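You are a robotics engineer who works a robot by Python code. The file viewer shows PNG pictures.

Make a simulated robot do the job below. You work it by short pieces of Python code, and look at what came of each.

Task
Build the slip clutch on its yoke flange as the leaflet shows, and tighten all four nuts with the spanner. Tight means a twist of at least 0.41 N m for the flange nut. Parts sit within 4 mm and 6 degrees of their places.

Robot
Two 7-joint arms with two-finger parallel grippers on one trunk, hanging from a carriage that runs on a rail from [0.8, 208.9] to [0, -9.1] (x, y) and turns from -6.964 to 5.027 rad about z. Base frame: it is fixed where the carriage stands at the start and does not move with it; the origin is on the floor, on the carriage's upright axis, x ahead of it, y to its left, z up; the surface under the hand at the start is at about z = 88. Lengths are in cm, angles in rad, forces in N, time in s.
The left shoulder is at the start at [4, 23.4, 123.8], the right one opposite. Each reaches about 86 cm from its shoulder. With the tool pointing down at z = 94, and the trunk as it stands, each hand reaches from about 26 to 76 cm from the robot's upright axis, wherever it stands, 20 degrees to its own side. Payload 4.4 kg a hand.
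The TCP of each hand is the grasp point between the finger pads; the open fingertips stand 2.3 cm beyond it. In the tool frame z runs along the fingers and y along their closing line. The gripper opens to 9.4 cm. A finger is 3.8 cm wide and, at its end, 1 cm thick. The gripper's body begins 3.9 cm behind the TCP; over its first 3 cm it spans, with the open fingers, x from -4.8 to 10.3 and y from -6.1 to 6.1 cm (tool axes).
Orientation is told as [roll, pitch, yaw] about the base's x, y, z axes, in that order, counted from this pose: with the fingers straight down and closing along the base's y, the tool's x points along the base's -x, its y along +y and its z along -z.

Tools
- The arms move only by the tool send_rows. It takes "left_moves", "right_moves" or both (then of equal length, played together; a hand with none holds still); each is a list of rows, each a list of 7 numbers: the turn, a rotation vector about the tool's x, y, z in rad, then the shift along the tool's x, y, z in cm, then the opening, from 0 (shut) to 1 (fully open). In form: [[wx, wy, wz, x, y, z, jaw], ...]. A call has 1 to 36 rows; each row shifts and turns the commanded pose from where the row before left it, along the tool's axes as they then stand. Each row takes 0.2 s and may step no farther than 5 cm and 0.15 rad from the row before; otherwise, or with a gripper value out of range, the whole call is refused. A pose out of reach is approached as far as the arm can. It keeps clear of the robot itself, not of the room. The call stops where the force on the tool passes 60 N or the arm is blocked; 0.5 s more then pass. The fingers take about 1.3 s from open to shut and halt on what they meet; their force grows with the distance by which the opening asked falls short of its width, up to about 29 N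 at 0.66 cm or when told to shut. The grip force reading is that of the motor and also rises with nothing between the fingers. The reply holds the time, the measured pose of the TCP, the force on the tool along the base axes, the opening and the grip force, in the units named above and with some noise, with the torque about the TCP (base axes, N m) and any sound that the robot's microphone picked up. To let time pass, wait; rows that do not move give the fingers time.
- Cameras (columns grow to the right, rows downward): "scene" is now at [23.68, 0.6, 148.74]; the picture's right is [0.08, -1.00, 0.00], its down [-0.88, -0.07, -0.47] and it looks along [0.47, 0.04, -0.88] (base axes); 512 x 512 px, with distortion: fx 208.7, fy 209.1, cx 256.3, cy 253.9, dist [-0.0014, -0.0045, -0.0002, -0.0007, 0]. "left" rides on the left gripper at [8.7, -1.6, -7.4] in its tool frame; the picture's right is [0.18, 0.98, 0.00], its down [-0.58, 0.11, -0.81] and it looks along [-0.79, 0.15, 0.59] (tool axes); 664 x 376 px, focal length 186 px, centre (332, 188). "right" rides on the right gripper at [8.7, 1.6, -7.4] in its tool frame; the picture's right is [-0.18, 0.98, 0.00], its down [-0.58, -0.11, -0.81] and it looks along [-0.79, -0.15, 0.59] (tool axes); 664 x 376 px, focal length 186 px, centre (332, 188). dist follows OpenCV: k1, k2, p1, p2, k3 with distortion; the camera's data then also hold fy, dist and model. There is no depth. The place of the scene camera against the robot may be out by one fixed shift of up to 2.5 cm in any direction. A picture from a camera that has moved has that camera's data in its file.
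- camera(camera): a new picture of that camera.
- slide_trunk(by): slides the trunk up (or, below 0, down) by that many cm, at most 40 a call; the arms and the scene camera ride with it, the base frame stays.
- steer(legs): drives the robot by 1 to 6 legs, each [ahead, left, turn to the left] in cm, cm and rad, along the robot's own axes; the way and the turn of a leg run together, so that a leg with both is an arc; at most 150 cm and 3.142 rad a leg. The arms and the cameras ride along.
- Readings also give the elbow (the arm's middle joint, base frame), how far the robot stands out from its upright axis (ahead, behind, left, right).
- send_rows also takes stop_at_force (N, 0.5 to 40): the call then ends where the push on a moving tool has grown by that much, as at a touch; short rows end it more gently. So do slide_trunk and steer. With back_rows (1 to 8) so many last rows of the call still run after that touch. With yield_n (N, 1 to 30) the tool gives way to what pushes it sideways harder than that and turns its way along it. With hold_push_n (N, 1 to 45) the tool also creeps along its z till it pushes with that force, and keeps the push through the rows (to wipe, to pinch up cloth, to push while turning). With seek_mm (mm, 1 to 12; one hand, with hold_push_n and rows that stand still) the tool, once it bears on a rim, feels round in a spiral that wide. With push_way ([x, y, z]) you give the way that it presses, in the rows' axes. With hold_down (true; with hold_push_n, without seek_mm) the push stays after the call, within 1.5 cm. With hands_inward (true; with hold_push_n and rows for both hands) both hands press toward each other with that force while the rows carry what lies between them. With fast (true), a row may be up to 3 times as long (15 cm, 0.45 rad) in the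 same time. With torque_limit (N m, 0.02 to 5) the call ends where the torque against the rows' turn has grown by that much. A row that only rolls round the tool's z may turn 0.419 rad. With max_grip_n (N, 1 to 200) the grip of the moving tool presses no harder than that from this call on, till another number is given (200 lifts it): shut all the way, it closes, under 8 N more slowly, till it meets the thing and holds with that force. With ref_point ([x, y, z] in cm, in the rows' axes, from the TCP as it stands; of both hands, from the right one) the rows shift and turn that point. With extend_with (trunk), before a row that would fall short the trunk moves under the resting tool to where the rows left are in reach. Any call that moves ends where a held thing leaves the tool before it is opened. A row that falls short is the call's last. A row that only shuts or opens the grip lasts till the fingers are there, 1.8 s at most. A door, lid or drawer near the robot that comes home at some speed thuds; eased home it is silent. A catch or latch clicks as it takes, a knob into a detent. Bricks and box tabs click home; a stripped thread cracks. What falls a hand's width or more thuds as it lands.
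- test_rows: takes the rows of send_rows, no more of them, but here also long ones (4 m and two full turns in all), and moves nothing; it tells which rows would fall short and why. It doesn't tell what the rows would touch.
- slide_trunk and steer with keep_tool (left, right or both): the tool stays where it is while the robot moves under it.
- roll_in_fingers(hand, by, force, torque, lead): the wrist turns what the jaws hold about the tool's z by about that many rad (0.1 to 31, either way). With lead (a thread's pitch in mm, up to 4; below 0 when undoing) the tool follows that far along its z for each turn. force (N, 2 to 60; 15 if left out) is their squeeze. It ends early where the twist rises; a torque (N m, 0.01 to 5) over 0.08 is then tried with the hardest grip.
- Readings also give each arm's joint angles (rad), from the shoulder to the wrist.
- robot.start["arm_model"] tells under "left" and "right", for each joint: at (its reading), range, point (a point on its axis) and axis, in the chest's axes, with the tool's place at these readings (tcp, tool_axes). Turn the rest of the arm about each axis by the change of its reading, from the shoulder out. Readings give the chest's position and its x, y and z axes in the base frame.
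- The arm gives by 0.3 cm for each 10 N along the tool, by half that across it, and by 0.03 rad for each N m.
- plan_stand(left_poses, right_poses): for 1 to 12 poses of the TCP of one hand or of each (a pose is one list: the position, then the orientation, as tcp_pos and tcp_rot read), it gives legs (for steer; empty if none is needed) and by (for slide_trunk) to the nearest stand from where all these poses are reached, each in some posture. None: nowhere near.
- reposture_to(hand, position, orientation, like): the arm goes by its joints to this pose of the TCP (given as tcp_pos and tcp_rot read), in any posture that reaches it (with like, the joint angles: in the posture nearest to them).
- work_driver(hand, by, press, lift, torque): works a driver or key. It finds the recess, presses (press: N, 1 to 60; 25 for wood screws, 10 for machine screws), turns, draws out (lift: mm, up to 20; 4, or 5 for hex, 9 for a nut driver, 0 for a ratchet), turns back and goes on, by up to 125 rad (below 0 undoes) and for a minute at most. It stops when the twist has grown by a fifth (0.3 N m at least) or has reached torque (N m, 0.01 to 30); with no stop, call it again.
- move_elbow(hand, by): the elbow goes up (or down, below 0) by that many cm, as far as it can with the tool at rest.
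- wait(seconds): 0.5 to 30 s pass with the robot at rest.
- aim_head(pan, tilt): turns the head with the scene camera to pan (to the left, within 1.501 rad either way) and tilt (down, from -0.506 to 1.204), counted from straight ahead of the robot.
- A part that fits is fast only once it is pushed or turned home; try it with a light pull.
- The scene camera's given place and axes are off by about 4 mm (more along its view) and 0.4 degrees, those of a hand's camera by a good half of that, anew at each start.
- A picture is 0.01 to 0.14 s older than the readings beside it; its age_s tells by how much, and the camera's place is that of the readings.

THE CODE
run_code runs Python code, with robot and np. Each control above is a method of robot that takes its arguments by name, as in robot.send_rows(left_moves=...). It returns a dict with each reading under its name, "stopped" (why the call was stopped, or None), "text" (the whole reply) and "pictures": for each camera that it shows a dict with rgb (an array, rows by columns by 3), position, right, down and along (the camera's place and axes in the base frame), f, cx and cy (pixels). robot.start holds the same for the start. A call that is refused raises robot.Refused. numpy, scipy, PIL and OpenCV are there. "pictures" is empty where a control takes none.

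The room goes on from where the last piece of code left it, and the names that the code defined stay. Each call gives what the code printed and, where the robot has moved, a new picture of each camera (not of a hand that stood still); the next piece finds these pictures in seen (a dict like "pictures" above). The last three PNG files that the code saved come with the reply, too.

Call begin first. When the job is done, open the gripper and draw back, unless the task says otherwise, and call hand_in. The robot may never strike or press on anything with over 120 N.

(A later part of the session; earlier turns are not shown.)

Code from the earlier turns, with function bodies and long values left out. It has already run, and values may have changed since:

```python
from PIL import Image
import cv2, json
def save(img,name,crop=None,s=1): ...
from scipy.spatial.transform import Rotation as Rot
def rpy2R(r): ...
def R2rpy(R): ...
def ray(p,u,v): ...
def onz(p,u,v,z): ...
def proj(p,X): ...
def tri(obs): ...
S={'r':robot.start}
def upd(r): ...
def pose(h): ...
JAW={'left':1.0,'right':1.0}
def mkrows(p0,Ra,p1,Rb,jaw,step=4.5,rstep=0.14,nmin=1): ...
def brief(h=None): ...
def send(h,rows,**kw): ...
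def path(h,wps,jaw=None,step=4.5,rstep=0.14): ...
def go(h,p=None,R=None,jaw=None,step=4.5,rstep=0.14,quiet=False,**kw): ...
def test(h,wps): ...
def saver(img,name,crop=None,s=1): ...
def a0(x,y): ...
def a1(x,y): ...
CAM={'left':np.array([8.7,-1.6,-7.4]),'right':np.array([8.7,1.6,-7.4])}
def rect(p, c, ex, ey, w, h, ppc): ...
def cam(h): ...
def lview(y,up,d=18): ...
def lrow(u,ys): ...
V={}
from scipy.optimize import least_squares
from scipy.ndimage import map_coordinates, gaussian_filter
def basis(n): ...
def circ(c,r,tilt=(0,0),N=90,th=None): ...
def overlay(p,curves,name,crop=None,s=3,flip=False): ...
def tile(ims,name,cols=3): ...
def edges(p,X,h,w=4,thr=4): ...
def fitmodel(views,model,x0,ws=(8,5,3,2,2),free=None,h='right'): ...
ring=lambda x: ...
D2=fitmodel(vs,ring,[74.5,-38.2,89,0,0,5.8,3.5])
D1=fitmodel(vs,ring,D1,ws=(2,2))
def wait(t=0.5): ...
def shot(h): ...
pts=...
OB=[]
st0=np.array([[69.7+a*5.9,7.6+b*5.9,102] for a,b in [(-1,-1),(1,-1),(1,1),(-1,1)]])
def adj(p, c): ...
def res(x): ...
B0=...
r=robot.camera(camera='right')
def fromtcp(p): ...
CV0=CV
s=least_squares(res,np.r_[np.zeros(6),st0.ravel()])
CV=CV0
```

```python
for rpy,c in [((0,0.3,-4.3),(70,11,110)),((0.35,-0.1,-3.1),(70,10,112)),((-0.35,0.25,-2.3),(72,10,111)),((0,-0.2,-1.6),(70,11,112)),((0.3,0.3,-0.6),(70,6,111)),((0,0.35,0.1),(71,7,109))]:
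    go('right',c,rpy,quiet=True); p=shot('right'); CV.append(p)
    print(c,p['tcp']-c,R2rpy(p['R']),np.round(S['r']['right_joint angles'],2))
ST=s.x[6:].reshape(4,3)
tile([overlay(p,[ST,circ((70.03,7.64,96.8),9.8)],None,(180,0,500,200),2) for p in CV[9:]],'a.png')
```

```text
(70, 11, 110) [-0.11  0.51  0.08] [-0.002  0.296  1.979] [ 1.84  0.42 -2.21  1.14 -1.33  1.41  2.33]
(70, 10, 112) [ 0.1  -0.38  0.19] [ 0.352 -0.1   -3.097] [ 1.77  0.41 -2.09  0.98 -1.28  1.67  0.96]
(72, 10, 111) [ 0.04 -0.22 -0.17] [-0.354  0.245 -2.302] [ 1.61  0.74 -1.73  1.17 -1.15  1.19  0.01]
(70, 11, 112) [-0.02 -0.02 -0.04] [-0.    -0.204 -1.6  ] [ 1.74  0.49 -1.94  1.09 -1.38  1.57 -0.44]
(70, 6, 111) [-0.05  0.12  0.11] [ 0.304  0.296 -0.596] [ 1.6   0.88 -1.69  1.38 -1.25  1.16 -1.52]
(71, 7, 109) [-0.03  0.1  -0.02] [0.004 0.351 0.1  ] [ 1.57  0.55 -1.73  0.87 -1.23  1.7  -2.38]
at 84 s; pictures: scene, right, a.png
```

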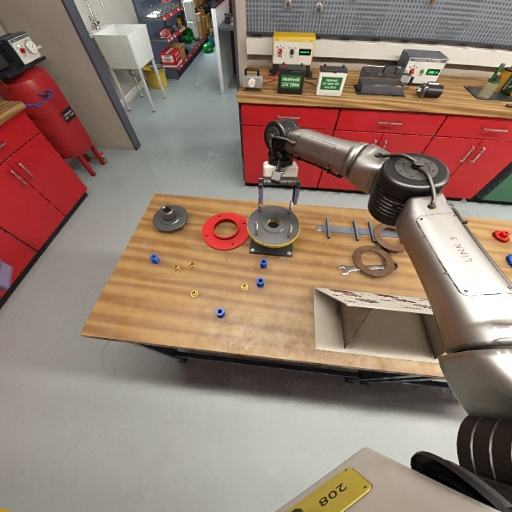

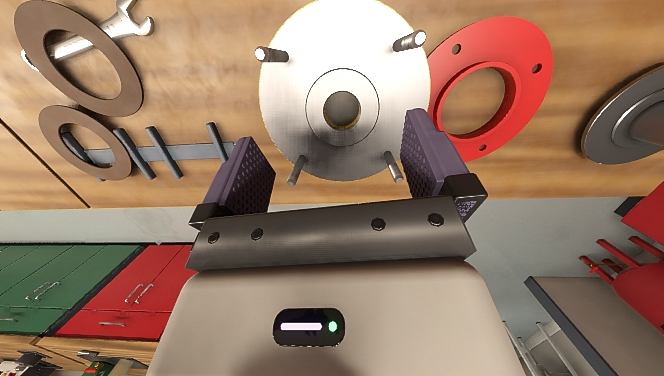

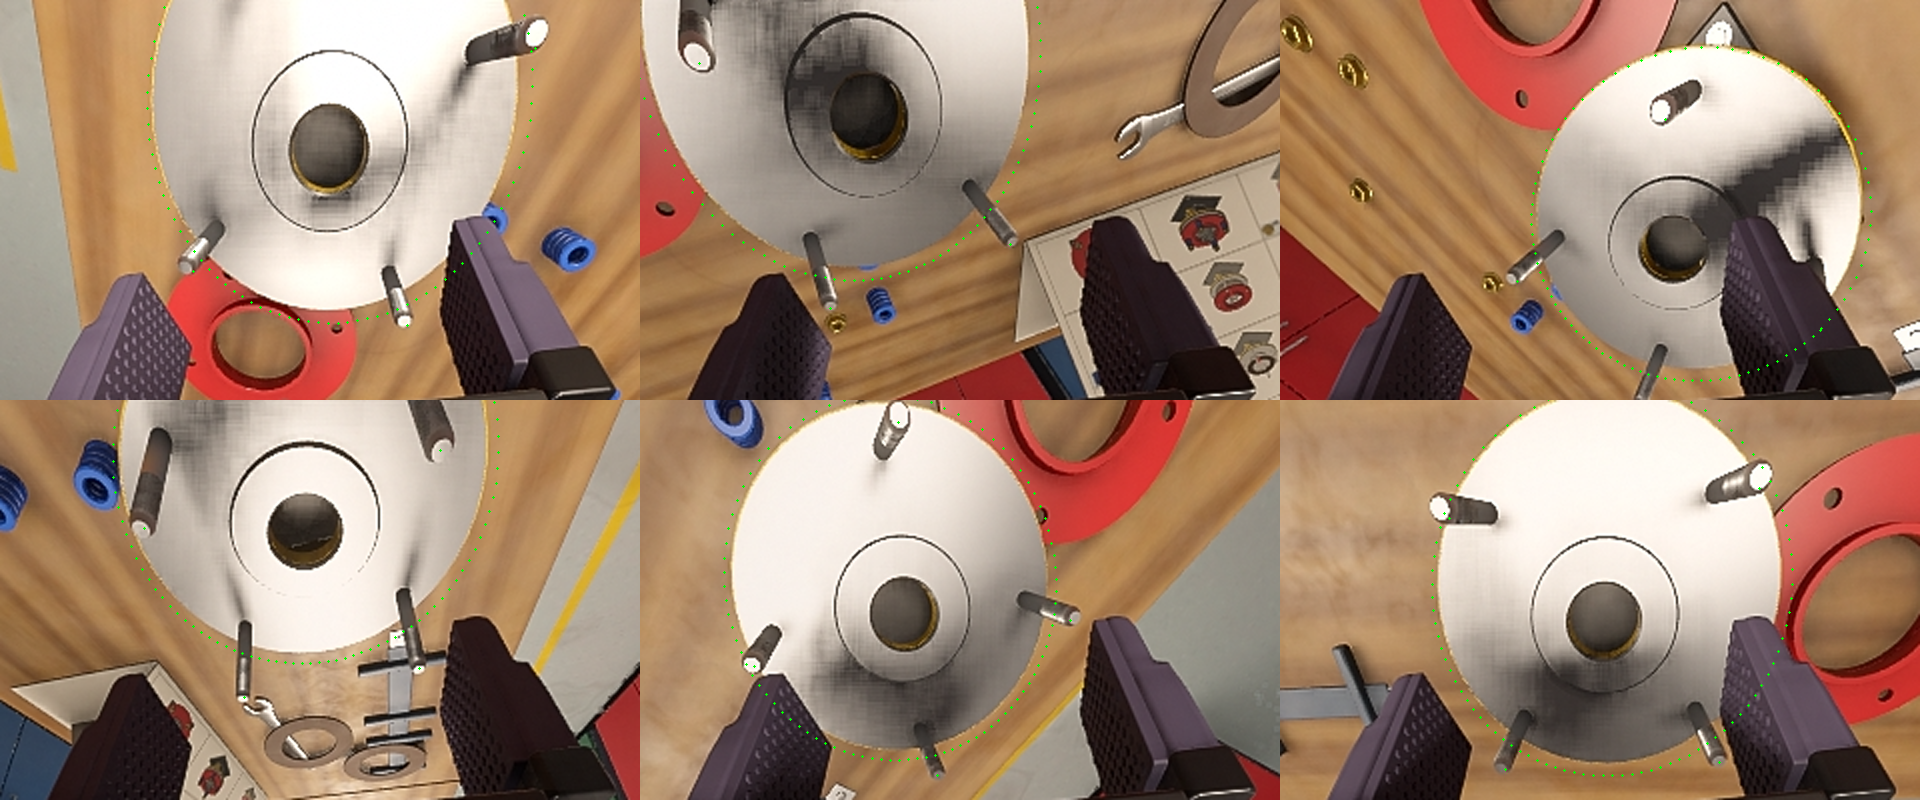

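```python
pts2=[[(536,33),(188,267),(404,321)],[(700,58),(830,306),(1012,242)],[(1659,110),(1511,278)],[(142,528),(440,451),(243,697),(419,668)],[(899,416),(754,664),(1074,619),(938,774)],[(1441,507),(1762,475),(1502,767),(1719,759)]]
for k,l in enumerate(pts2):
    for x,y in l:
        u=(x-k%3*640+.5)/2-.5+180; v=(y-k//3*400+.5)/2-.5
        j=np.linalg.norm(proj(CV[k+9],ST)-[u,v],axis=1).argmin(); OB.append((k+9,j,u,v))
Bn={'right':np.array([[-0.18,0.98,0],[-0.58,-0.11,-0.81],[-0.79,-0.15,0.59]]).T}
Bn['right']=Rot.from_matrix([p['R'].T@np.stack([p['right'],p['down'],p['along']],1) for p in CV]).mean().as_matrix()
def campose(p,c,al=0,be=0):
    h=p['h']
    if 'raw' not in p: p['raw']={k:np.array(p[k]) for k in ('position','right','down','along')}
    w=p['raw'];A1=np.stack([w['right'],w['down'],w['along']],1);A0=p['R']@Bn[h]
    pos=(1-al)*(p['tcp']+p['R']@CAM[h])+al*w['position']
    A=A0@Rot.from_rotvec(be*Rot.from_matrix(A0.T@A1).as_rotvec()).as_matrix()
    q=dict(p);q['position']=pos+p['R']@c[:3];B=A@Rot.from_rotvec(c[3:6]).as_matrix()
    q['right'],q['down'],q['along']=B.T
    if len(c)>6: q['f']=186.5+c[6]
    return q
def fl(x): # cx,cy,zface,Router,zspig,rhole,rb,ang,ztop
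    a=x[7]+np.array([5,7,1,3])*np.pi/4
    st=np.stack([x[0]+x[6]*np.cos(a),x[1]+x[6]*np.sin(a),np.full(4,x[8])],1)
    return st,[circ((x[0],x[1],x[2]),x[3]),circ((x[0],x[1],x[4]),x[5])]
for p in CV: p['_f']=gaussian_filter(p['rgb'].astype(float),(0.6,0.6,0))
def joint(x,free,ws=(6,3,2),usecirc=1):
    x=x.copy()
    for w in ws:
        Q=[campose(p,x[:7],x[7],x[8]) for p in CV];D=[[edges(q,X,'right',w) for X in fl(x[9:])[1]] for q in Q]
        def res(z):
            y=x.copy();y[free]=z;Q=[campose(p,y[:7],y[7],y[8]) for p in CV];st,M=fl(y[9:])
            o=[proj(Q[k],st[j])[0]-[u,v] for k,j,u,v in OB]
            for q,d in zip(Q,D):
                for X,(e,n,ok),wt in zip(M,d,(0.3,0.1)): o.append(usecirc*wt*(((proj(q,X)-e)*n).sum(1))[ok])
            return np.concatenate(o)
        s=least_squares(res,x[free],loss='soft_l1',f_scale=.5);x[free]=s.x
    print(x.round(4),'cost',s.cost.round(1),'pt rms',s.fun[:2*len(OB)].std().round(3));return x
x0=np.r_[0,0,0,-0.012,0.002,0.004,0, 0,0, 70.03,7.64,96.3,9.6,96.6,2.1,7.9,0,102.3]
base=[0,1,2,3,4,5]+list(range(9,18))
np.set_printoptions(precision=4)
xa=joint(x0,base)
x1=xa.copy();x1[7:9]=1;xb=joint(x1,base)
xc=joint(xa,base+[7,8])
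xd=joint(xc,base+[6,7,8])
np.set_printoptions(precision=3)
```

```text
[  0.0191   0.1498  -0.1289  -0.0102  -0.0016   0.0083   0.       0.       0.      70.0206   7.6709  96.3737   9.4875  96.7009   2.1241   7.8772  -0.0079
 102.6672] cost 30.3 pt rms 0.773
[  0.0676   0.0272  -0.5246  -0.0069  -0.       0.0104   0.       1.       1.      70.102    7.5656  96.4238   9.6087  96.7467   2.1538   7.9709  -0.0091
 102.8289] cost 35.8 pt rms 0.877
[  0.0216   0.1112  -0.2834  -0.0087  -0.0015   0.0091   0.       0.4062   0.4371  70.0546   7.6299  96.3958   9.5356  96.7423   2.1335   7.9004  -0.009
 102.7489] cost 26.4 pt rms 0.687
[ -0.0001   0.1038  -0.2375  -0.0099  -0.0013   0.009   -0.606    0.4102   0.4517  70.0559   7.6294  96.4058   9.5337  96.7349   2.1339   7.8974  -0.0088
 102.7478] cost 26.4 pt rms 0.686
at 84 s; pictures: none, as the robot has not moved
```

```python
CAL={'right':xc[:6].copy(),'left':np.zeros(6)}
def cal(p): return campose(p,CAL[p['h']],0.42,0.44)
def shot(h,w=0.5):
    if w: wait(w)
    p=cam(h); p['h']=h; p['tcp'],p['R']=pose(h); p['q']=S['r'][h+'_joint angles']; p['w']=S['r'][h+'_width']; return cal(p)
FL=xc[9:].copy()
CQ=[cal(p) for p in CV]
sp=fitmodel(CQ,lambda x:[circ(x[:3],x[3])],[70.05,7.63,96.7,4.15],ws=(3,2))
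tile([overlay(CQ[k],[circ(sp[:3],sp[3],N=30),circ((*FL[:2],96.4),sp[3],N=30)],None,None,5) for k in (0,4,12)],'a.png')
go('right',(60,5,118),(0,0,-0.5),quiet=True)
go('right',(42,8,128),(0,0,-1.45))
p=robot.camera(camera='scene')['pictures']['scene']; pF1=p; save(p,'b.png',(150,100,380,330),4)
```

```text
fit [69.993  7.63  96.592  4.144] med 0.53 n 1139
right p [ 42.     7.76 128.45] r [-0.006  0.002 -1.445] F [-0.5, 1.5, 0.5] T [0.0, -0.03, -0.01] w 9.39 g 0.0 q [ 2.13  0.74 -1.74  2.11 -1.1   1.55  0.18] t 87.4
at 87 s; pictures: scene, right, a.png, b.png
```

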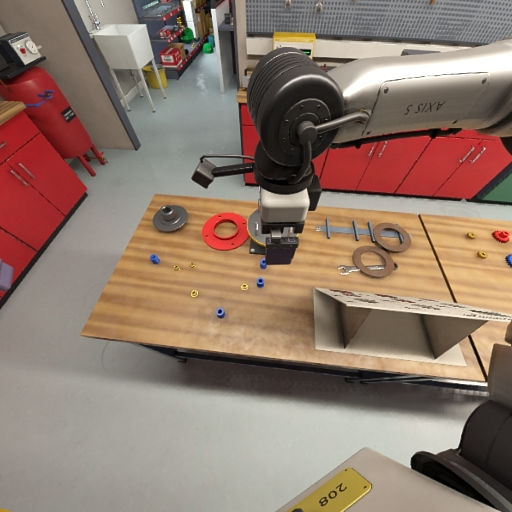

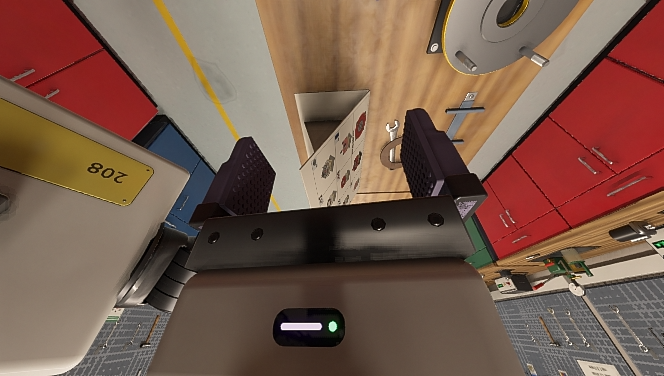

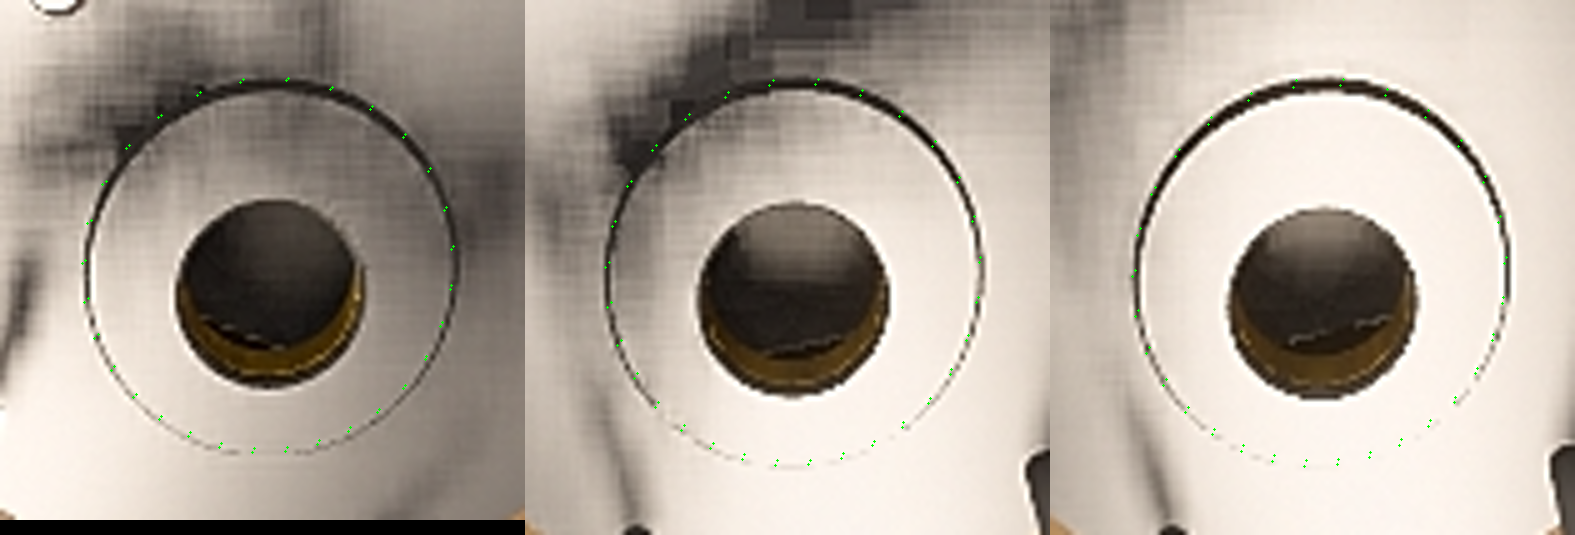

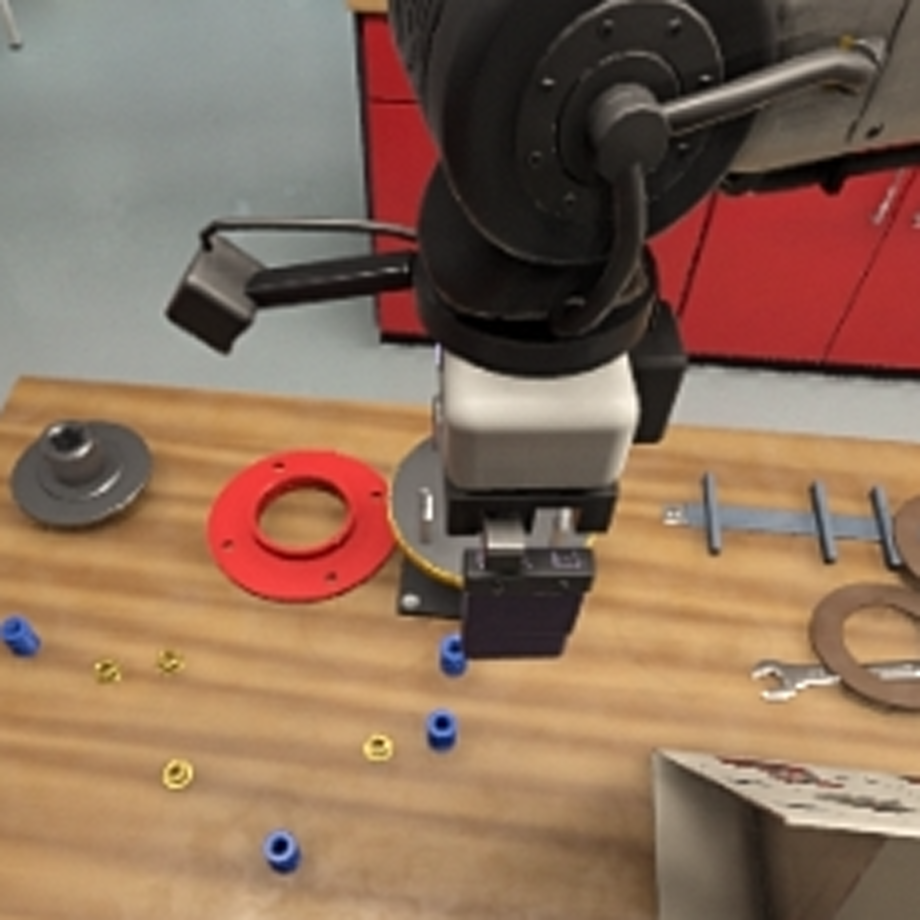

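```python
def fine(h,p,R=None,tol=0.04,rtol=0.004,n=6,g=0.8,verbose=False):
    p=np.array(p,float)
    if R is None: R=pose(h)[1]
    if np.shape(R)==(3,): R=rpy2R(R)
    for i in range(n):
        q,Q=pose(h);e=p-q;rv=Rot.from_matrix(Q.T@R).as_rotvec()
        if verbose: print('  err',e,rv)
        if np.linalg.norm(e)<tol and np.linalg.norm(rv)<rtol: break
        assert np.linalg.norm(e)<1.5 and np.linalg.norm(rv)<0.1,(e,rv)
        r=send(h,[[*map(float,g*rv),*map(float,g*Q.T@e),JAW[h]],[0,0,0,0,0,0,JAW[h]]])
        if r['stopped']: print(r['stopped']);break
    return p-pose(h)[0]
def top(p,c,w,h,ppc): # top view, +x up, +y left
    return rect(p,c,[0,-1,0],[-1,0,0],w,h,ppc)
def grid(a,c,ppc,st=2):
    a=a.copy();H,W=a.shape[:2]
    for x in range(int(c[0]-H/2/ppc),int(c[0]+H/2/ppc)+1):
        if x%st==0:
            v=int(H/2-(x-c[0])*ppc);cv2.line(a,(0,v),(8,v),(255,255,0),1);cv2.putText(a,str(x),(10,v+4),0,.4,(255,255,0),1)
    for y in range(int(c[1]-W/2/ppc),int(c[1]+W/2/ppc)+1):
        if y%st==0:
            u=int(W/2-(y-c[1])*ppc);cv2.line(a,(u,0),(u,8),(255,255,0),1);cv2.putText(a,str(y),(u-10,20),0,.4,(255,255,0),1)
    return a
go('right',(60,-5,116),(0,0,-1.5),quiet=True)
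go('right',(64,-26,108),(0,0,-1.57)); V['g1']=shot('right')
go('right',(73,-36,104),(0,0,-1.57)); V['g2']=shot('right')
go('right',(72,-34,104),(0,0,-2.8)); V['g3']=shot('right')
go('right',(66,-28,103),(0,0,-3.1)); V['g4']=shot('right')
go('right',(66,-30,104),(0,0,-4.3)); V['g5']=shot('right')
vs=[V['g%d'%k] for k in range(1,6)]
D1=fitmodel(vs,ring,D1,ws=(4,3,2));D2=fitmodel(vs,ring,D2,ws=(4,3,2))
tile([overlay(p,ring(D1)+ring(D2),None,(200,0,480,200),2) for p in vs],'a.png')
c=(67,-29,88.5)
tile([grid(top(V[k],c,34,30,25),c,25) for k in ('g1','g5')],'b.png')
print(fine('right',(66,-30,104),verbose=True))
```

```text
right p [ 63.96 -26.09 108.09] r [-0.002  0.009 -1.567] F [1.4, -0.3, 0.2] T [0.03, 0.04, 0.01] w 9.39 g 0.0 q [ 1.8   1.52 -1.93  1.78 -1.58  1.44 -0.78] t 90.9 
right p [ 73.04 -36.21 103.89] r [-0.002 -0.002 -1.575] F [0.2, -0.7, -0.3] T [-0.01, 0.0, 0.04] w 9.39 g 0.0 q [ 1.65  1.4  -1.94  1.23 -1.46  1.31 -1.21] t 92.6 
right p [ 71.75 -33.74 104.06] r [ 0.004 -0.004 -2.796] F [0.0, -0.6, 0.2] T [-0.02, 0.0, 0.03] w 9.39 g 0.0 q [ 1.61  1.42 -1.88  1.33 -1.5   1.32  0.11] t 95.2 
right p [ 66.14 -27.97 103.13] r [ 0.003  0.003 -3.108] F [0.6, 0.2, -0.2] T [0.0, 0.03, -0.01] w 9.39 g 0.0 q [ 1.59  1.48 -1.86  1.65 -1.59  1.3   0.68] t 96.7 
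right p [ 66.01 -29.95 103.9 ] r [-0.009 -0.001  1.982] F [0.0, 1.1, -0.2] T [-0.01, -0.04, -0.01] w 9.39 g 0.1 q [ 1.53  1.52 -1.78  1.64 -1.59  1.32  1.83] t 99.3 
fit [ 63.17  -29.234  89.069   0.085   0.048   7.083   4.286] med 0.46 n 736
fit [ 74.509 -38.262  89.909   0.     -0.002   6.994   4.285] med 0.28 n 443
  err [-0.03 -0.06  0.09] [0. 0. 0.]
  err [-0.13 -0.04  0.01] [0. 0. 0.]
  err [ 0.   -0.02  0.07] [0. 0. 0.]
  err [0.01 0.14 0.05] [0. 0. 0.]
  err [ 0.11 -0.16  0.01] [0. 0. 0.]
  err [-0.03  0.24 -0.16] [0. 0. 0.]
[-0.17 -0.18  0.12]
at 103 s; pictures: scene, right, a.png, b.png
```

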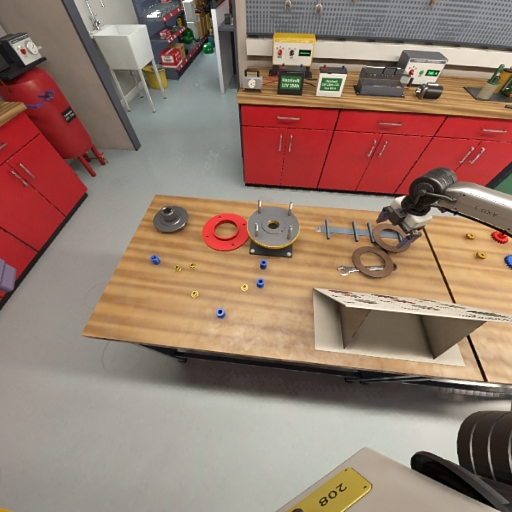

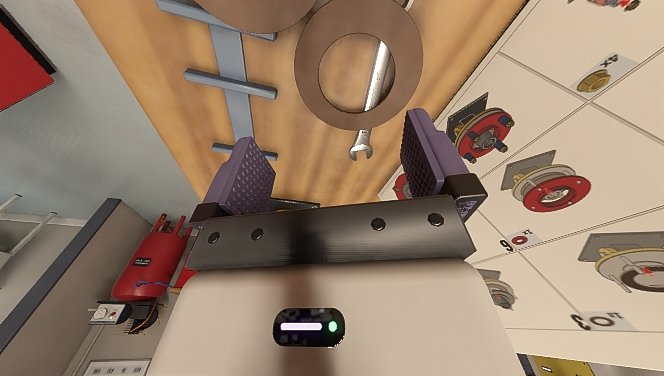

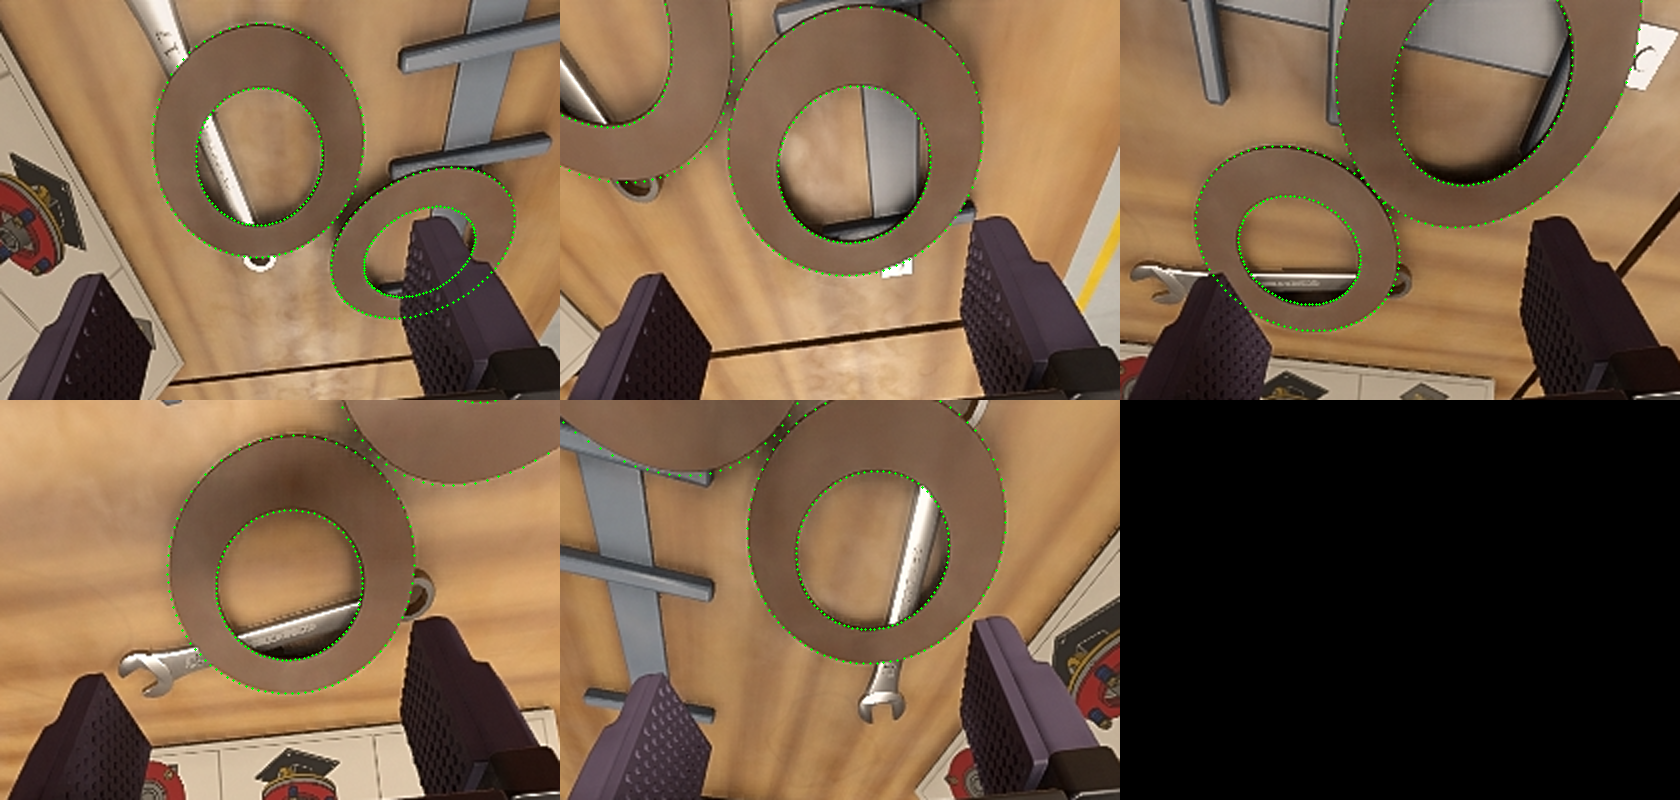

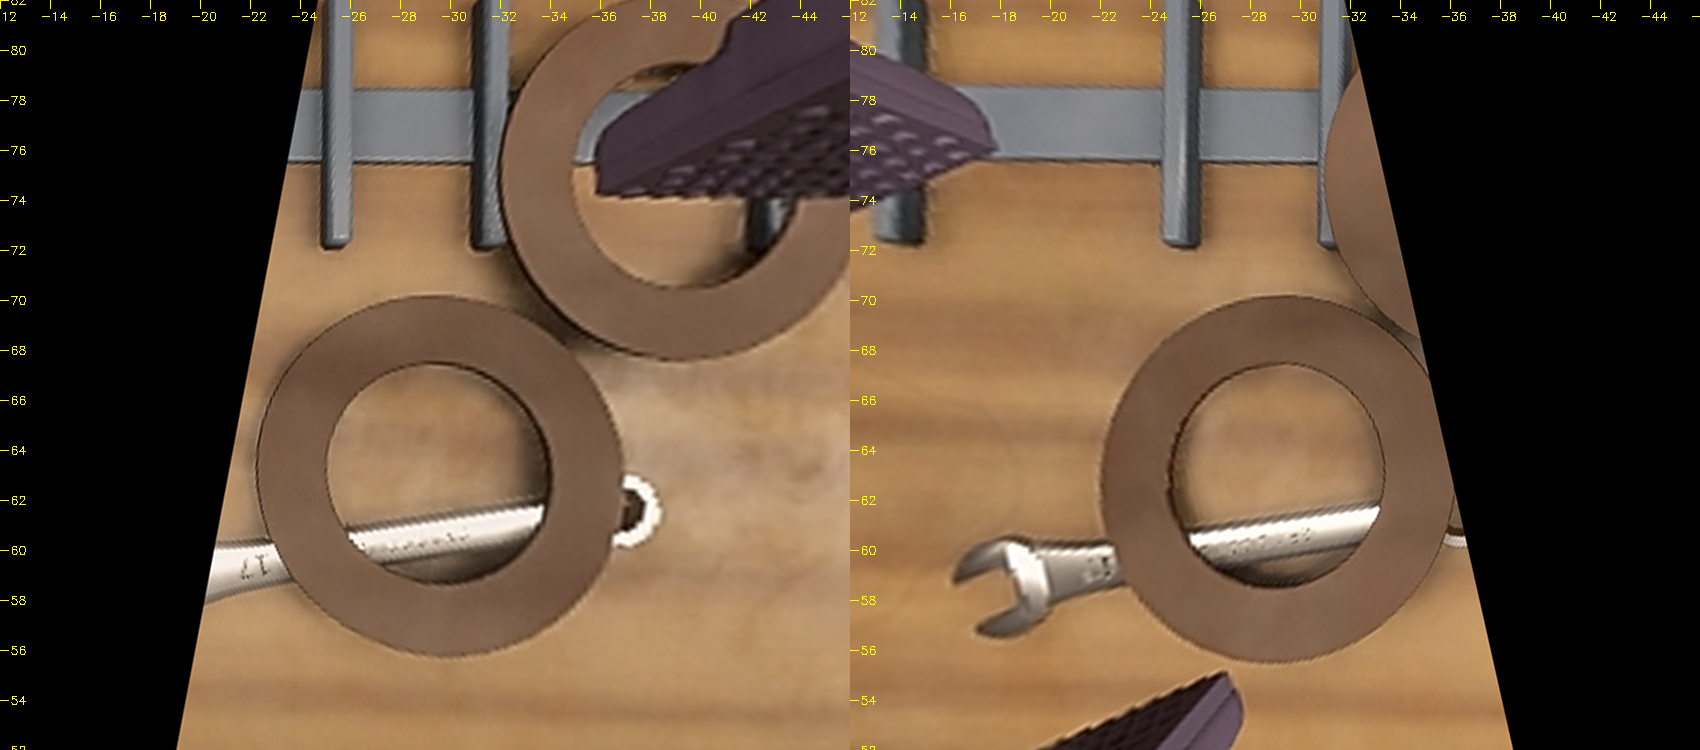

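```python
def step(h,d,rv=(0,0,0),n=1,still=1,**kw):
    Q=pose(h)[1];d=np.array(d,float)/n;rv=Q.T@np.array(rv,float)/n;rows=[]
    for i in range(n):
        rows.append([*map(float,rv),*map(float,Q.T@d),JAW[h]]);Q=Q@Rot.from_rotvec(rv).as_matrix()
    return send(h,rows+[[0,0,0,0,0,0,JAW[h]]]*still,**kw)
go('right',(68,-8,112),(0,0,-3.1),quiet=True);wait(1)
p0=pose('right')[0];pp=cam('right');c0=pp['position'];C=np.zeros(3)
for ax in (0,1):
  for d in [0.07]*6+[-0.07]*8:
    v=np.zeros(3);v[ax]=d;C+=v
    step('right',v);pp=cam('right')
    print(C,pose('right')[0]-p0,pp['position']-c0,S['r']['time_s'])
```

```text
[0.07 0.   0.  ] [ 0.2  -0.05 -0.03] [ 0.2  -0.07 -0.07] 106.8
[0.14 0.   0.  ] [ 0.18 -0.01  0.04] [ 0.23  0.2  -0.17] 107.7
[0.21 0.   0.  ] [ 0.19 -0.01  0.03] [ 0.23  0.2  -0.17] 108.1
[0.28 0.   0.  ] [ 0.42  0.07 -0.02] [ 0.31  0.16 -0.17] 108.6
[0.35 0.   0.  ] [0.42 0.16 0.04] [ 0.52  0.13 -0.21] 109.1
[0.42 0.   0.  ] [ 0.49 -0.08 -0.06] [ 0.44  0.08 -0.18] 109.8
[0.35 0.   0.  ] [ 0.52  0.13 -0.02] [ 0.51  0.23 -0.29] 110.3
[0.28 0.   0.  ] [ 0.44  0.08 -0.14] [ 0.4   0.03 -0.38] 110.9
[0.21 0.   0.  ] [ 0.18  0.1  -0.09] [ 0.37  0.17 -0.16] 111.3
[0.14 0.   0.  ] [0.24 0.11 0.01] [ 0.25  0.29 -0.22] 111.8
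[0.07 0.   0.  ] [ 0.13  0.24 -0.09] [ 0.14  0.24 -0.19] 112.4
[0. 0. 0.] [ 0.03  0.22 -0.21] [-0.06  0.31 -0.49] 112.9
[-0.07  0.    0.  ] [ 0.02  0.23 -0.18] [ 0.02  0.18 -0.31] 113.4
[-0.14  0.    0.  ] [ 0.03  0.22 -0.18] [ 0.03  0.17 -0.31] 113.9
[-0.14  0.07  0.  ] [ 0.04  0.23 -0.17] [ 0.03  0.18 -0.31] 114.4
[-0.14  0.14  0.  ] [-0.03  0.23 -0.17] [-0.03  0.18 -0.3 ] 115.2
[-0.14  0.21  0.  ] [-0.08  0.33 -0.17] [-0.09  0.3  -0.13] 115.7
[-0.14  0.28  0.  ] [-0.16  0.4  -0.21] [ 0.07  0.47 -0.35] 116.2
[-0.14  0.35  0.  ] [-0.16  0.4  -0.22] [ 0.08  0.47 -0.35] 116.7
[-0.14  0.42  0.  ] [-0.11  0.44 -0.11] [-0.14  0.55 -0.35] 117.2
[-0.14  0.35  0.  ] [-0.03  0.35 -0.11] [-0.07  0.44 -0.17] 118.0
[-0.14  0.28  0.  ] [-0.04  0.36 -0.11] [-0.07  0.45 -0.18] 118.5
[-0.14  0.21  0.  ] [-0.06  0.28 -0.11] [-0.24  0.42 -0.27] 119.0
[-0.14  0.14  0.  ] [-0.07  0.28 -0.11] [-0.24  0.43 -0.27] 119.5
[-0.14  0.07  0.  ] [-0.21  0.06 -0.11] [-0.07  0.31 -0.35] 120.0
[-0.14  0.    0.  ] [-0.08 -0.04 -0.23] [-0.03  0.1  -0.31] 120.6
[-0.14 -0.07  0.  ] [-0.08 -0.04 -0.23] [-0.04  0.11 -0.32] 121.1
[-0.14 -0.14  0.  ] [ 0.01 -0.01 -0.12] [-0.04  0.03 -0.36] 121.7
at 122 s; pictures: scene, right
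```

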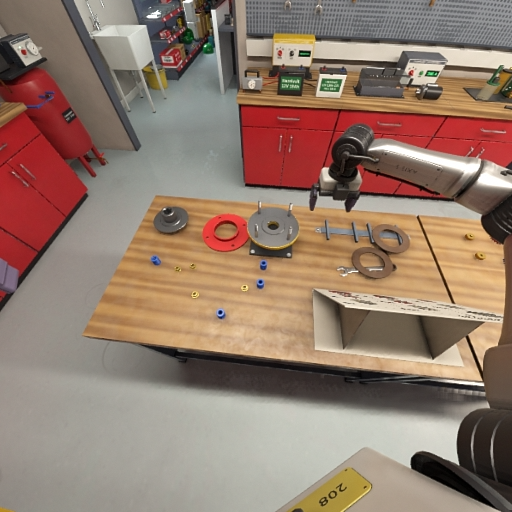

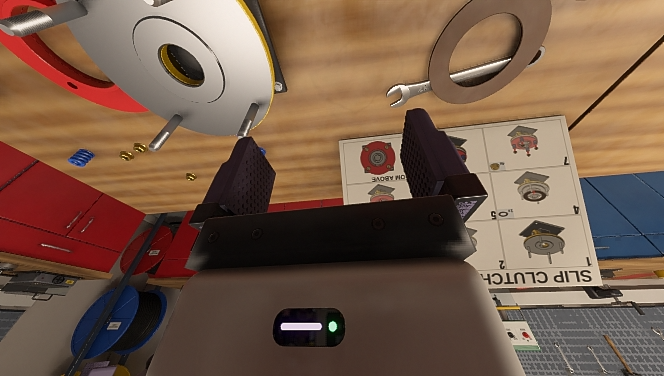

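```python
go('right',(70,7.6,110),(0,0,-3.1),quiet=True);wait(1)
ref=shot('right');c=(70.05,7.63,96.5)
def topg(p,pp): 
    q=dict(pp);q['rgb']=p['rgb'];return cv2.cvtColor(top(q,c,10,10,40),cv2.COLOR_RGB2GRAY).astype(np.float32)
T0=topg(ref,ref);T0=T0-cv2.GaussianBlur(T0,(0,0),8)
p0=pose('right')[0];C=np.zeros(3)
for ax in (0,1):
  for d in [0.05]*5+[-0.05]*7:
    v=np.zeros(3);v[ax]=d;C+=v
    step('right',v,still=2);pp=cam('right');T=topg(pp,ref);T=T-cv2.GaussianBlur(T,(0,0),8)
    W=np.eye(2,3,dtype=np.float32);_,W=cv2.findTransformECC(T0,T,W,cv2.MOTION_TRANSLATION)
    print(C,'read',pose('right')[0]-p0,'img',np.array([W[1,2],W[0,2]])/40)
```

```text
[0.05 0.   0.  ] read [ 0.06  0.07 -0.08] img [0.068 0.003]
[0.1 0.  0. ] read [ 0.19 -0.06  0.01] img [ 0.189 -0.011]
[0.15 0.   0.  ] read [ 0.28 -0.12 -0.03] img [ 0.184 -0.105]
[0.2 0.  0. ] read [0.24 0.   0.05] img [0.011 0.09 ]
[0.25 0.   0.  ] read [ 0.38 -0.07 -0.04] img [-0.024 -0.025]
[0.2 0.  0. ] read [ 0.37 -0.07 -0.04] img [-0.028 -0.036]
[0.15 0.   0.  ] read [ 0.16 -0.07 -0.1 ] img [0.157 0.011]
[0.1 0.  0. ] read [ 0.2  -0.13  0.12] img [ 0.126 -0.062]
[0.05 0.   0.  ] read [ 0.23 -0.05 -0.04] img [ 0.135 -0.022]
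[0. 0. 0.] read [ 0.07  0.01 -0.01] img [0.027 0.017]
[-0.05  0.    0.  ] read [ 0.05  0.1  -0.11] img [-0.036 -0.011]
[-0.1  0.   0. ] read [-0.16 -0.33  0.05] img [-0.12  -0.145]
[-0.1   0.05  0.  ] read [-0.16 -0.32  0.04] img [-0.128 -0.134]
[-0.1  0.1  0. ] read [-0.05 -0.02 -0.02] img [-0.023 -0.023]
[-0.1   0.15  0.  ] read [-0.05 -0.01 -0.02] img [-0.02  -0.014]
[-0.1  0.2  0. ] read [-0.1   0.1   0.02] img [-0.05   0.094]
[-0.1   0.25  0.  ] read [-0.05  0.2   0.12] img [-0.06   0.209]
[-0.1  0.2  0. ] read [-0.05  0.2   0.11] img [-0.061  0.207]
[-0.1   0.15  0.  ] read [-0.05  0.2   0.12] img [-0.06   0.204]
[-0.1  0.1  0. ] read [-0.11  0.12  0.09] img [-0.052  0.104]
[-0.1   0.05  0.  ] read [-0.11  0.11  0.09] img [-0.049  0.098]
[-0.1  0.   0. ] read [-0.01 -0.07  0.06] img [0.024 0.032]
[-0.1  -0.05  0.  ] read [-0.01 -0.07  0.06] img [0.021 0.028]
[-0.1 -0.1  0. ] read [ 0.15 -0.16  0.  ] img [ 0.021 -0.054]
at 141 s; pictures: scene, right
```

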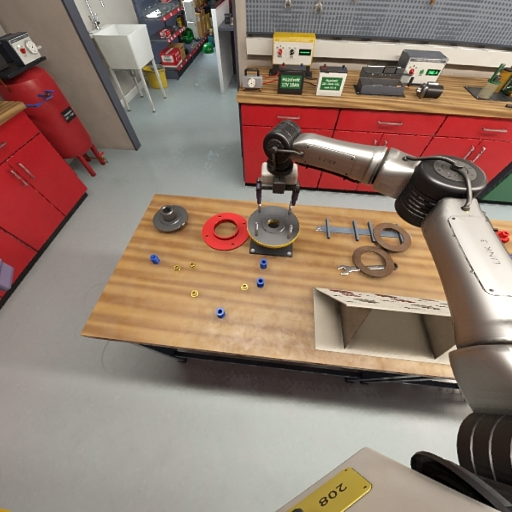

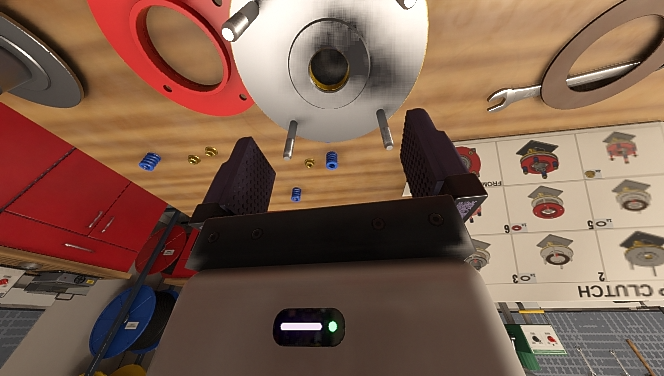

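```python
CP={};CN={}
def reset(h):
    CP[h]=pose(h);CN[h]=1
reset('left');reset('right')
def Fz(h): return np.array(S['r'][h+'_wrist_force'])
def send(h,rows,contact=False,**kw):
    r=None
    for i in range(0,len(rows),36):
        part=rows[i:i+36]
        r=upd(robot.send_rows(**{h+'_moves':part},**kw))
        p,R=CP[h];p=p.copy();p00=p.copy();R00=R
        for w in part:
            p=p+R@np.array(w[3:6]);R=R@Rot.from_rotvec(w[:3]).as_matrix()
        q,Q=pose(h);rv=Rot.from_matrix(R.T@Q).as_rotvec()
        if r['stopped'] or any(k in kw for k in('hold_push_n','yield_n','ref_point')):
            reset(h)
        elif not contact and (np.linalg.norm(q-p)>0.6 or np.linalg.norm(rv)>0.04):
            print('!! off command by',q-p,rv);reset(h)
        else:
            if not contact and (np.linalg.norm(p-p00)>0.15 or np.abs(R-R00).max()>0.02):
                CN[h]+=1;k=max(1/CN[h],0.2);p=p+k*(q-p);R=R@Rot.from_rotvec(k*rv).as_matrix()
            CP[h]=(p,R)
        for l in r['text'].split('\n'):
            if any(t in l for t in('sound','heard','thud','click','crack','short','slid','slip')): print('>>',l)
        if r['stopped']: break
    return r
def path(h,wps,jaw=None,step=4.5,rstep=0.14):
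    p,R=CP[h];rows=[]
    if jaw is None: jaw=JAW[h]
    for q,Q in wps:
        q=p if q is None else np.array(q,float); Q=R if Q is None else (rpy2R(Q) if np.shape(Q)==(3,) else Q)
        rows+=mkrows(p,R,q,Q,jaw,step,rstep);p,R=q,Q
    return rows
def go(h,p=None,R=None,jaw=None,step=4.5,rstep=0.14,quiet=False,still=0,**kw):
    if jaw is not None: JAW[h]=jaw
    r=send(h,path(h,[(p,R)],None,step,rstep)+[[0,0,0,0,0,0,JAW[h]]]*still,**kw)
    if not quiet or r['stopped']: brief(h)
    return r
def rel(h,d,**kw): return go(h,CP[h][0]+np.array(d,float),**kw)
def grip(h,w,n=2,quiet=False,**kw):
    JAW[h]=float(np.clip(w/9.4,0,1)); r=send(h,[[0,0,0,0,0,0,JAW[h]]]*n,contact=True,**kw)
    if not quiet: brief(h)
    return r
def best(h):
    q,Q=pose(h);p,R=CP[h];return (p+q)/2,R@Rot.from_rotvec(.5*Rot.from_matrix(R.T@Q).as_rotvec()).as_matrix()
def shot(h,w=0.5):
    if w: wait(w)
    p=cam(h); p['h']=h; p['tcp'],p['R']=pose(h); p['cp']=CP[h]
    if np.linalg.norm(p['tcp']-CP[h][0])<0.3 and Rot.from_matrix(CP[h][1].T@p['R']).magnitude()<0.02: p['tcp'],p['R']=best(h)
    p['q']=S['r'][h+'_joint angles']; p['w']=S['r'][h+'_width']; return campose(p,CAL[h],0.3,0.3)
def touch(h,dist,f=3,st=0.1,d=(0,0,-1)):
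    r=rel(h,np.array(d)*dist,step=st,stop_at_force=f,quiet=True)
    wait(0.6);brief(h);return r['stopped']
go('right',(67,7.6,110),(0,0,-1.57),jaw=0,quiet=True)
go('right',(66.9,7.6,99.8),(0,0,-1.57),step=2)
print(touch('right',1.5)); print(S['r']['text'])
rel('right',(0,0,0.6));print(touch('right',1.5))
rel('right',(0,0,10),step=2)
```

```text
right p [66.98  7.58 99.81] r [-0.002  0.003 -1.571] F [-0.8, -1.1, 0.4] T [0.0, 0.03, 0.02] w 0.0 g 22.6 q [ 1.39  0.7  -1.65  1.34 -1.66  1.35 -0.37] t 145.7 
right p [66.87  7.58 99.17] r [-0.002  0.003 -1.571] F [0.0, 0.1, 0.0] T [-0.03, -0.01, -0.02] w 0.0 g 22.4 q [ 1.38  0.7  -1.66  1.34 -1.66  1.34 -0.37] t 148.2 STOP stopped in row 10 (right hand): the force on the tool changed by as much as was asked; the commanded pose now lies on the row's line, as far along as the tool got
right p [66.87  7.58 99.17] r [-0.002  0.005 -1.571] F [0.4, 1.1, 0.5] T [-0.01, 0.0, -0.02] w 0.0 g 22.6 q [ 1.38  0.7  -1.66  1.34 -1.66  1.34 -0.37] t 148.8 
stopped in row 10 (right hand): the force on the tool changed by as much as was asked; the commanded pose now lies on the row's line, as far along as the tool got
time_s: 148.8
left_tcp_pos: [27.08, 50.18, 128.55]
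left_tcp_rot: [-0.001, -0.001, 0.552]
left_wrist_force: [-1.3, 0.2, 0.5]
left_mean force: [0.08, 0.07, -0.34]
left_torque: [-0.01, -0.04, -0.01]
left_width: 9.39
left_gripper_force: 0.0
left_joint angles: [1.609, 0.899, -1.164, 1.812, -1.435, 1.988, -2.194]
left_elbow: [-1.34, 59.0, 131.15]
right_tcp_pos: [66.87, 7.58, 99.17]
right_tcp_rot: [-0.002, 0.005, -1.571]
right_wrist_force: [0.4, 1.1, 0.5]
right_mean force: [-0.16, -0.08, 0.34]
right_torque: [-0.01, 0.0, -0.02]
right_width: 0.0
right_gripper_force: 22.6
right_joint angles: [1.382, 0.702, -1.655, 1.339, -1.662, 1.337, -0.37]
right_elbow: [52.65, -20.68, 123.26]
trunk travel left (down, up): [-42.7, 34.3]
robot x, y, heading: [-0.01, -0.25, 0.545]
stands out: [69.7, 9.4, 58.9, 52.5]
chest position: [0.01, 0.03, 129.09]
chest axes: [[0.8534, 0.5213, 0.0], [-0.5213, 0.8534, 0.0], [0.0, 0.0, 1.0]]
head pan, tilt: [-0.45, 1.002]
right p [66.9   7.49 99.71] r [-0.002  0.005 -1.571] F [-0.9, 0.0, -1.5] T [0.0, 0.01, -0.03] w 0.0 g 22.9 q [ 1.39  0.71 -1.65  1.35 -1.66  1.35 -0.37] t 149.4 
right p [66.9   7.62 99.2 ] r [-0.002  0.003 -1.571] F [0.3, -0.2, 1.0] T [-0.02, -0.01, 0.01] w 0.0 g 22.7 q [ 1.38  0.7  -1.65  1.34 -1.66  1.34 -0.37] t 151.6 STOP stopped in row 9 (right hand): the force on the tool changed by as much as was asked; the commanded pose now lies on the row's line, as far along as the tool got
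right p [66.9   7.62 99.2 ] r [-0.002  0.005 -1.571] F [-0.9, 0.5, 0.6] T [-0.01, 0.02, -0.06] w 0.0 g 22.5 q [ 1.38  0.7  -1.65  1.34 -1.66  1.34 -0.37] t 152.2 
stopped in row 9 (right hand): the force on the tool changed by as much as was asked; the commanded pose now lies on the row's line, as far along as the tool got
right p [ 67.06   7.77 108.88] r [-0.002  0.005 -1.571] F [-0.2, 0.1, 0.0] T [-0.03, 0.02, 0.01] w 0.0 g 22.6 q [ 1.52  0.73 -1.6   1.4  -1.6   1.5  -0.35] t 153.6
at 154 s; pictures: scene, right
```

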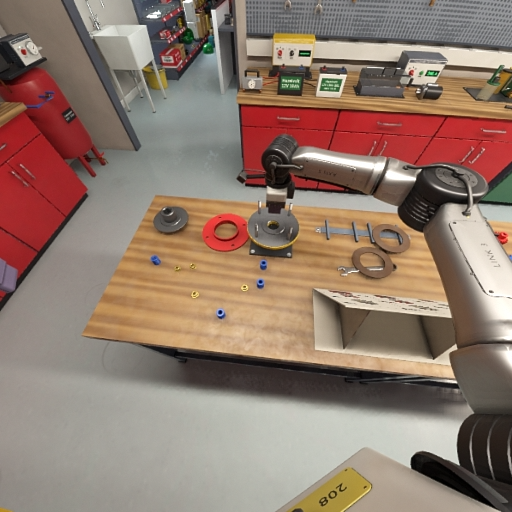

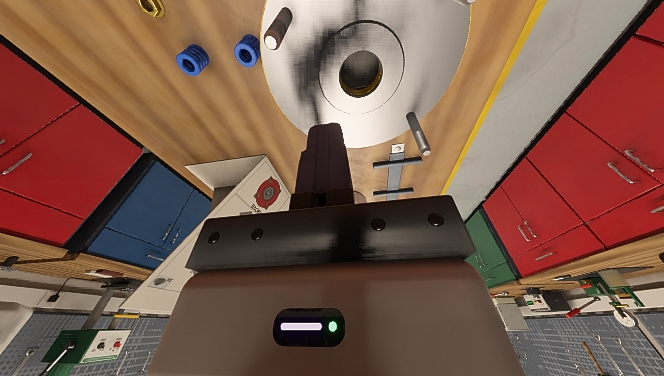

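```python
go('right',(66,-12,109),(0,0,-1.57),quiet=True)
go('right',(66,-16,91.3),(0,0,-1.57),step=3)
touch('right',1.8);zt=pose('right')[0][2];print(zt)
rel('right',(0,0,8),step=2,quiet=True)
go('right',(69.1,-38.26,97),(0,0,-1.57),jaw=4.6/9.4,step=3)
p=shot('right');V['h1']=p
d=fitmodel([p],ring,D2,ws=(4,3,2),free=[0,1,2])
overlay(p,ring(D2),'a.png',(200,0,500,220),4);
```

```text
right p [ 66.01 -16.13  91.24] r [-0.002 -0.002 -1.57 ] F [-0.7, -0.1, 0.3] T [-0.02, 0.02, 0.02] w 0.0 g 23.0 q [ 1.21  1.18 -1.68  1.54 -1.71  1.12 -0.61] t 156.9 
right p [ 65.77 -16.24  90.34] r [ 0.    -0.002 -1.57 ] F [-0.4, 0.4, 0.8] T [0.03, -0.01, -0.03] w 0.0 g 23.3 q [ 1.19  1.17 -1.69  1.54 -1.72  1.1  -0.61] t 159.9 STOP stopped in row 13 (right hand): the force on the tool changed by as much as was asked; the commanded pose now lies on the row's line, as far along as the tool got
right p [ 65.77 -16.24  90.34] r [ 0.    -0.002 -1.57 ] F [0.9, 0.6, 0.8] T [-0.01, 0.02, -0.01] w 0.0 g 22.9 q [ 1.19  1.17 -1.69  1.54 -1.72  1.1  -0.61] t 160.6 
90.34
right p [ 68.77 -38.1   97.  ] r [ 0.    -0.001 -1.57 ] F [-0.4, -0.4, 0.1] T [0.01, -0.02, -0.02] w 4.59 g 0.1 q [ 1.17  1.48 -1.58  1.33 -1.51  1.16 -1.18] t 163.8 
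fit [ 74.414 -38.174  89.938   0.     -0.002   6.994   4.285] med 0.26 n 120
at 164 s; pictures: scene, right, a.png
```

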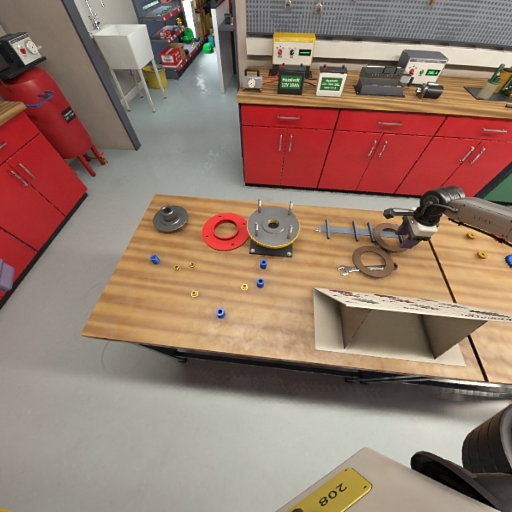

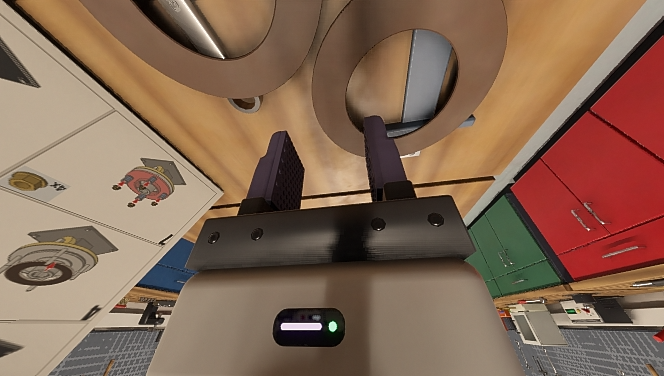

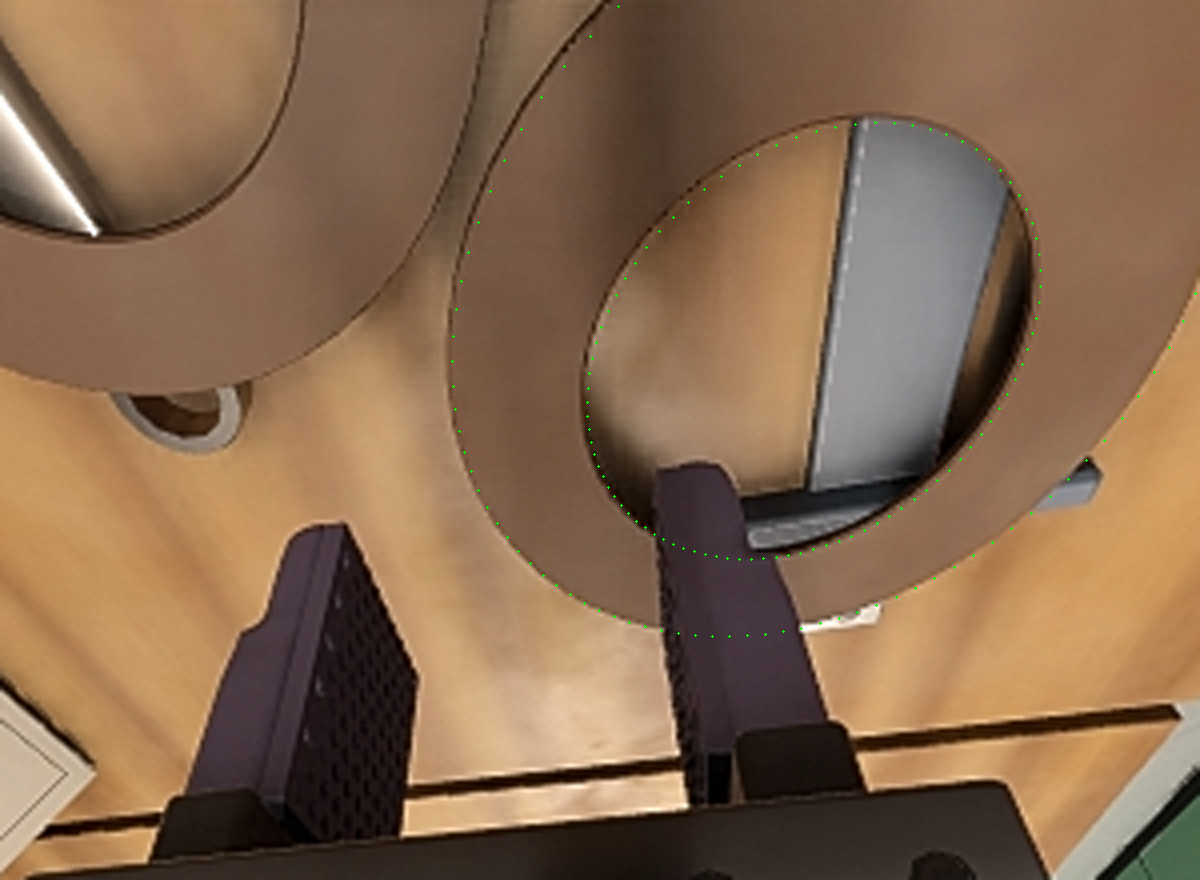

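```python
go('right',(69.05,-38.22,93.2),(0,0,-1.57),step=1.5,quiet=True)
go('right',(69.05,-38.22,91.65),step=0.3,stop_at_force=3)
p=shot('right');d=fitmodel([p],ring,D2,ws=(4,3,2),free=[0,1,2]);print('disc in tool',p['R'].T@(d[:3]-p['tcp']))
overlay(p,ring(d),'a.png',(200,0,600,220),3);
```

```text
right p [ 69.07 -38.2   91.71] r [ 0.    -0.002 -1.57 ] F [0.0, -0.1, 0.4] T [-0.03, 0.01, 0.03] w 4.59 g 0.0 q [ 1.21  1.41 -1.77  1.24 -1.44  1.03 -1.22] t 167.0 
fit [ 74.424 -38.135  90.023   0.     -0.002   6.994   4.285] med 0.38 n 118
disc in tool [0.061 5.367 1.657]
at 167 s; pictures: scene, right, a.png
```

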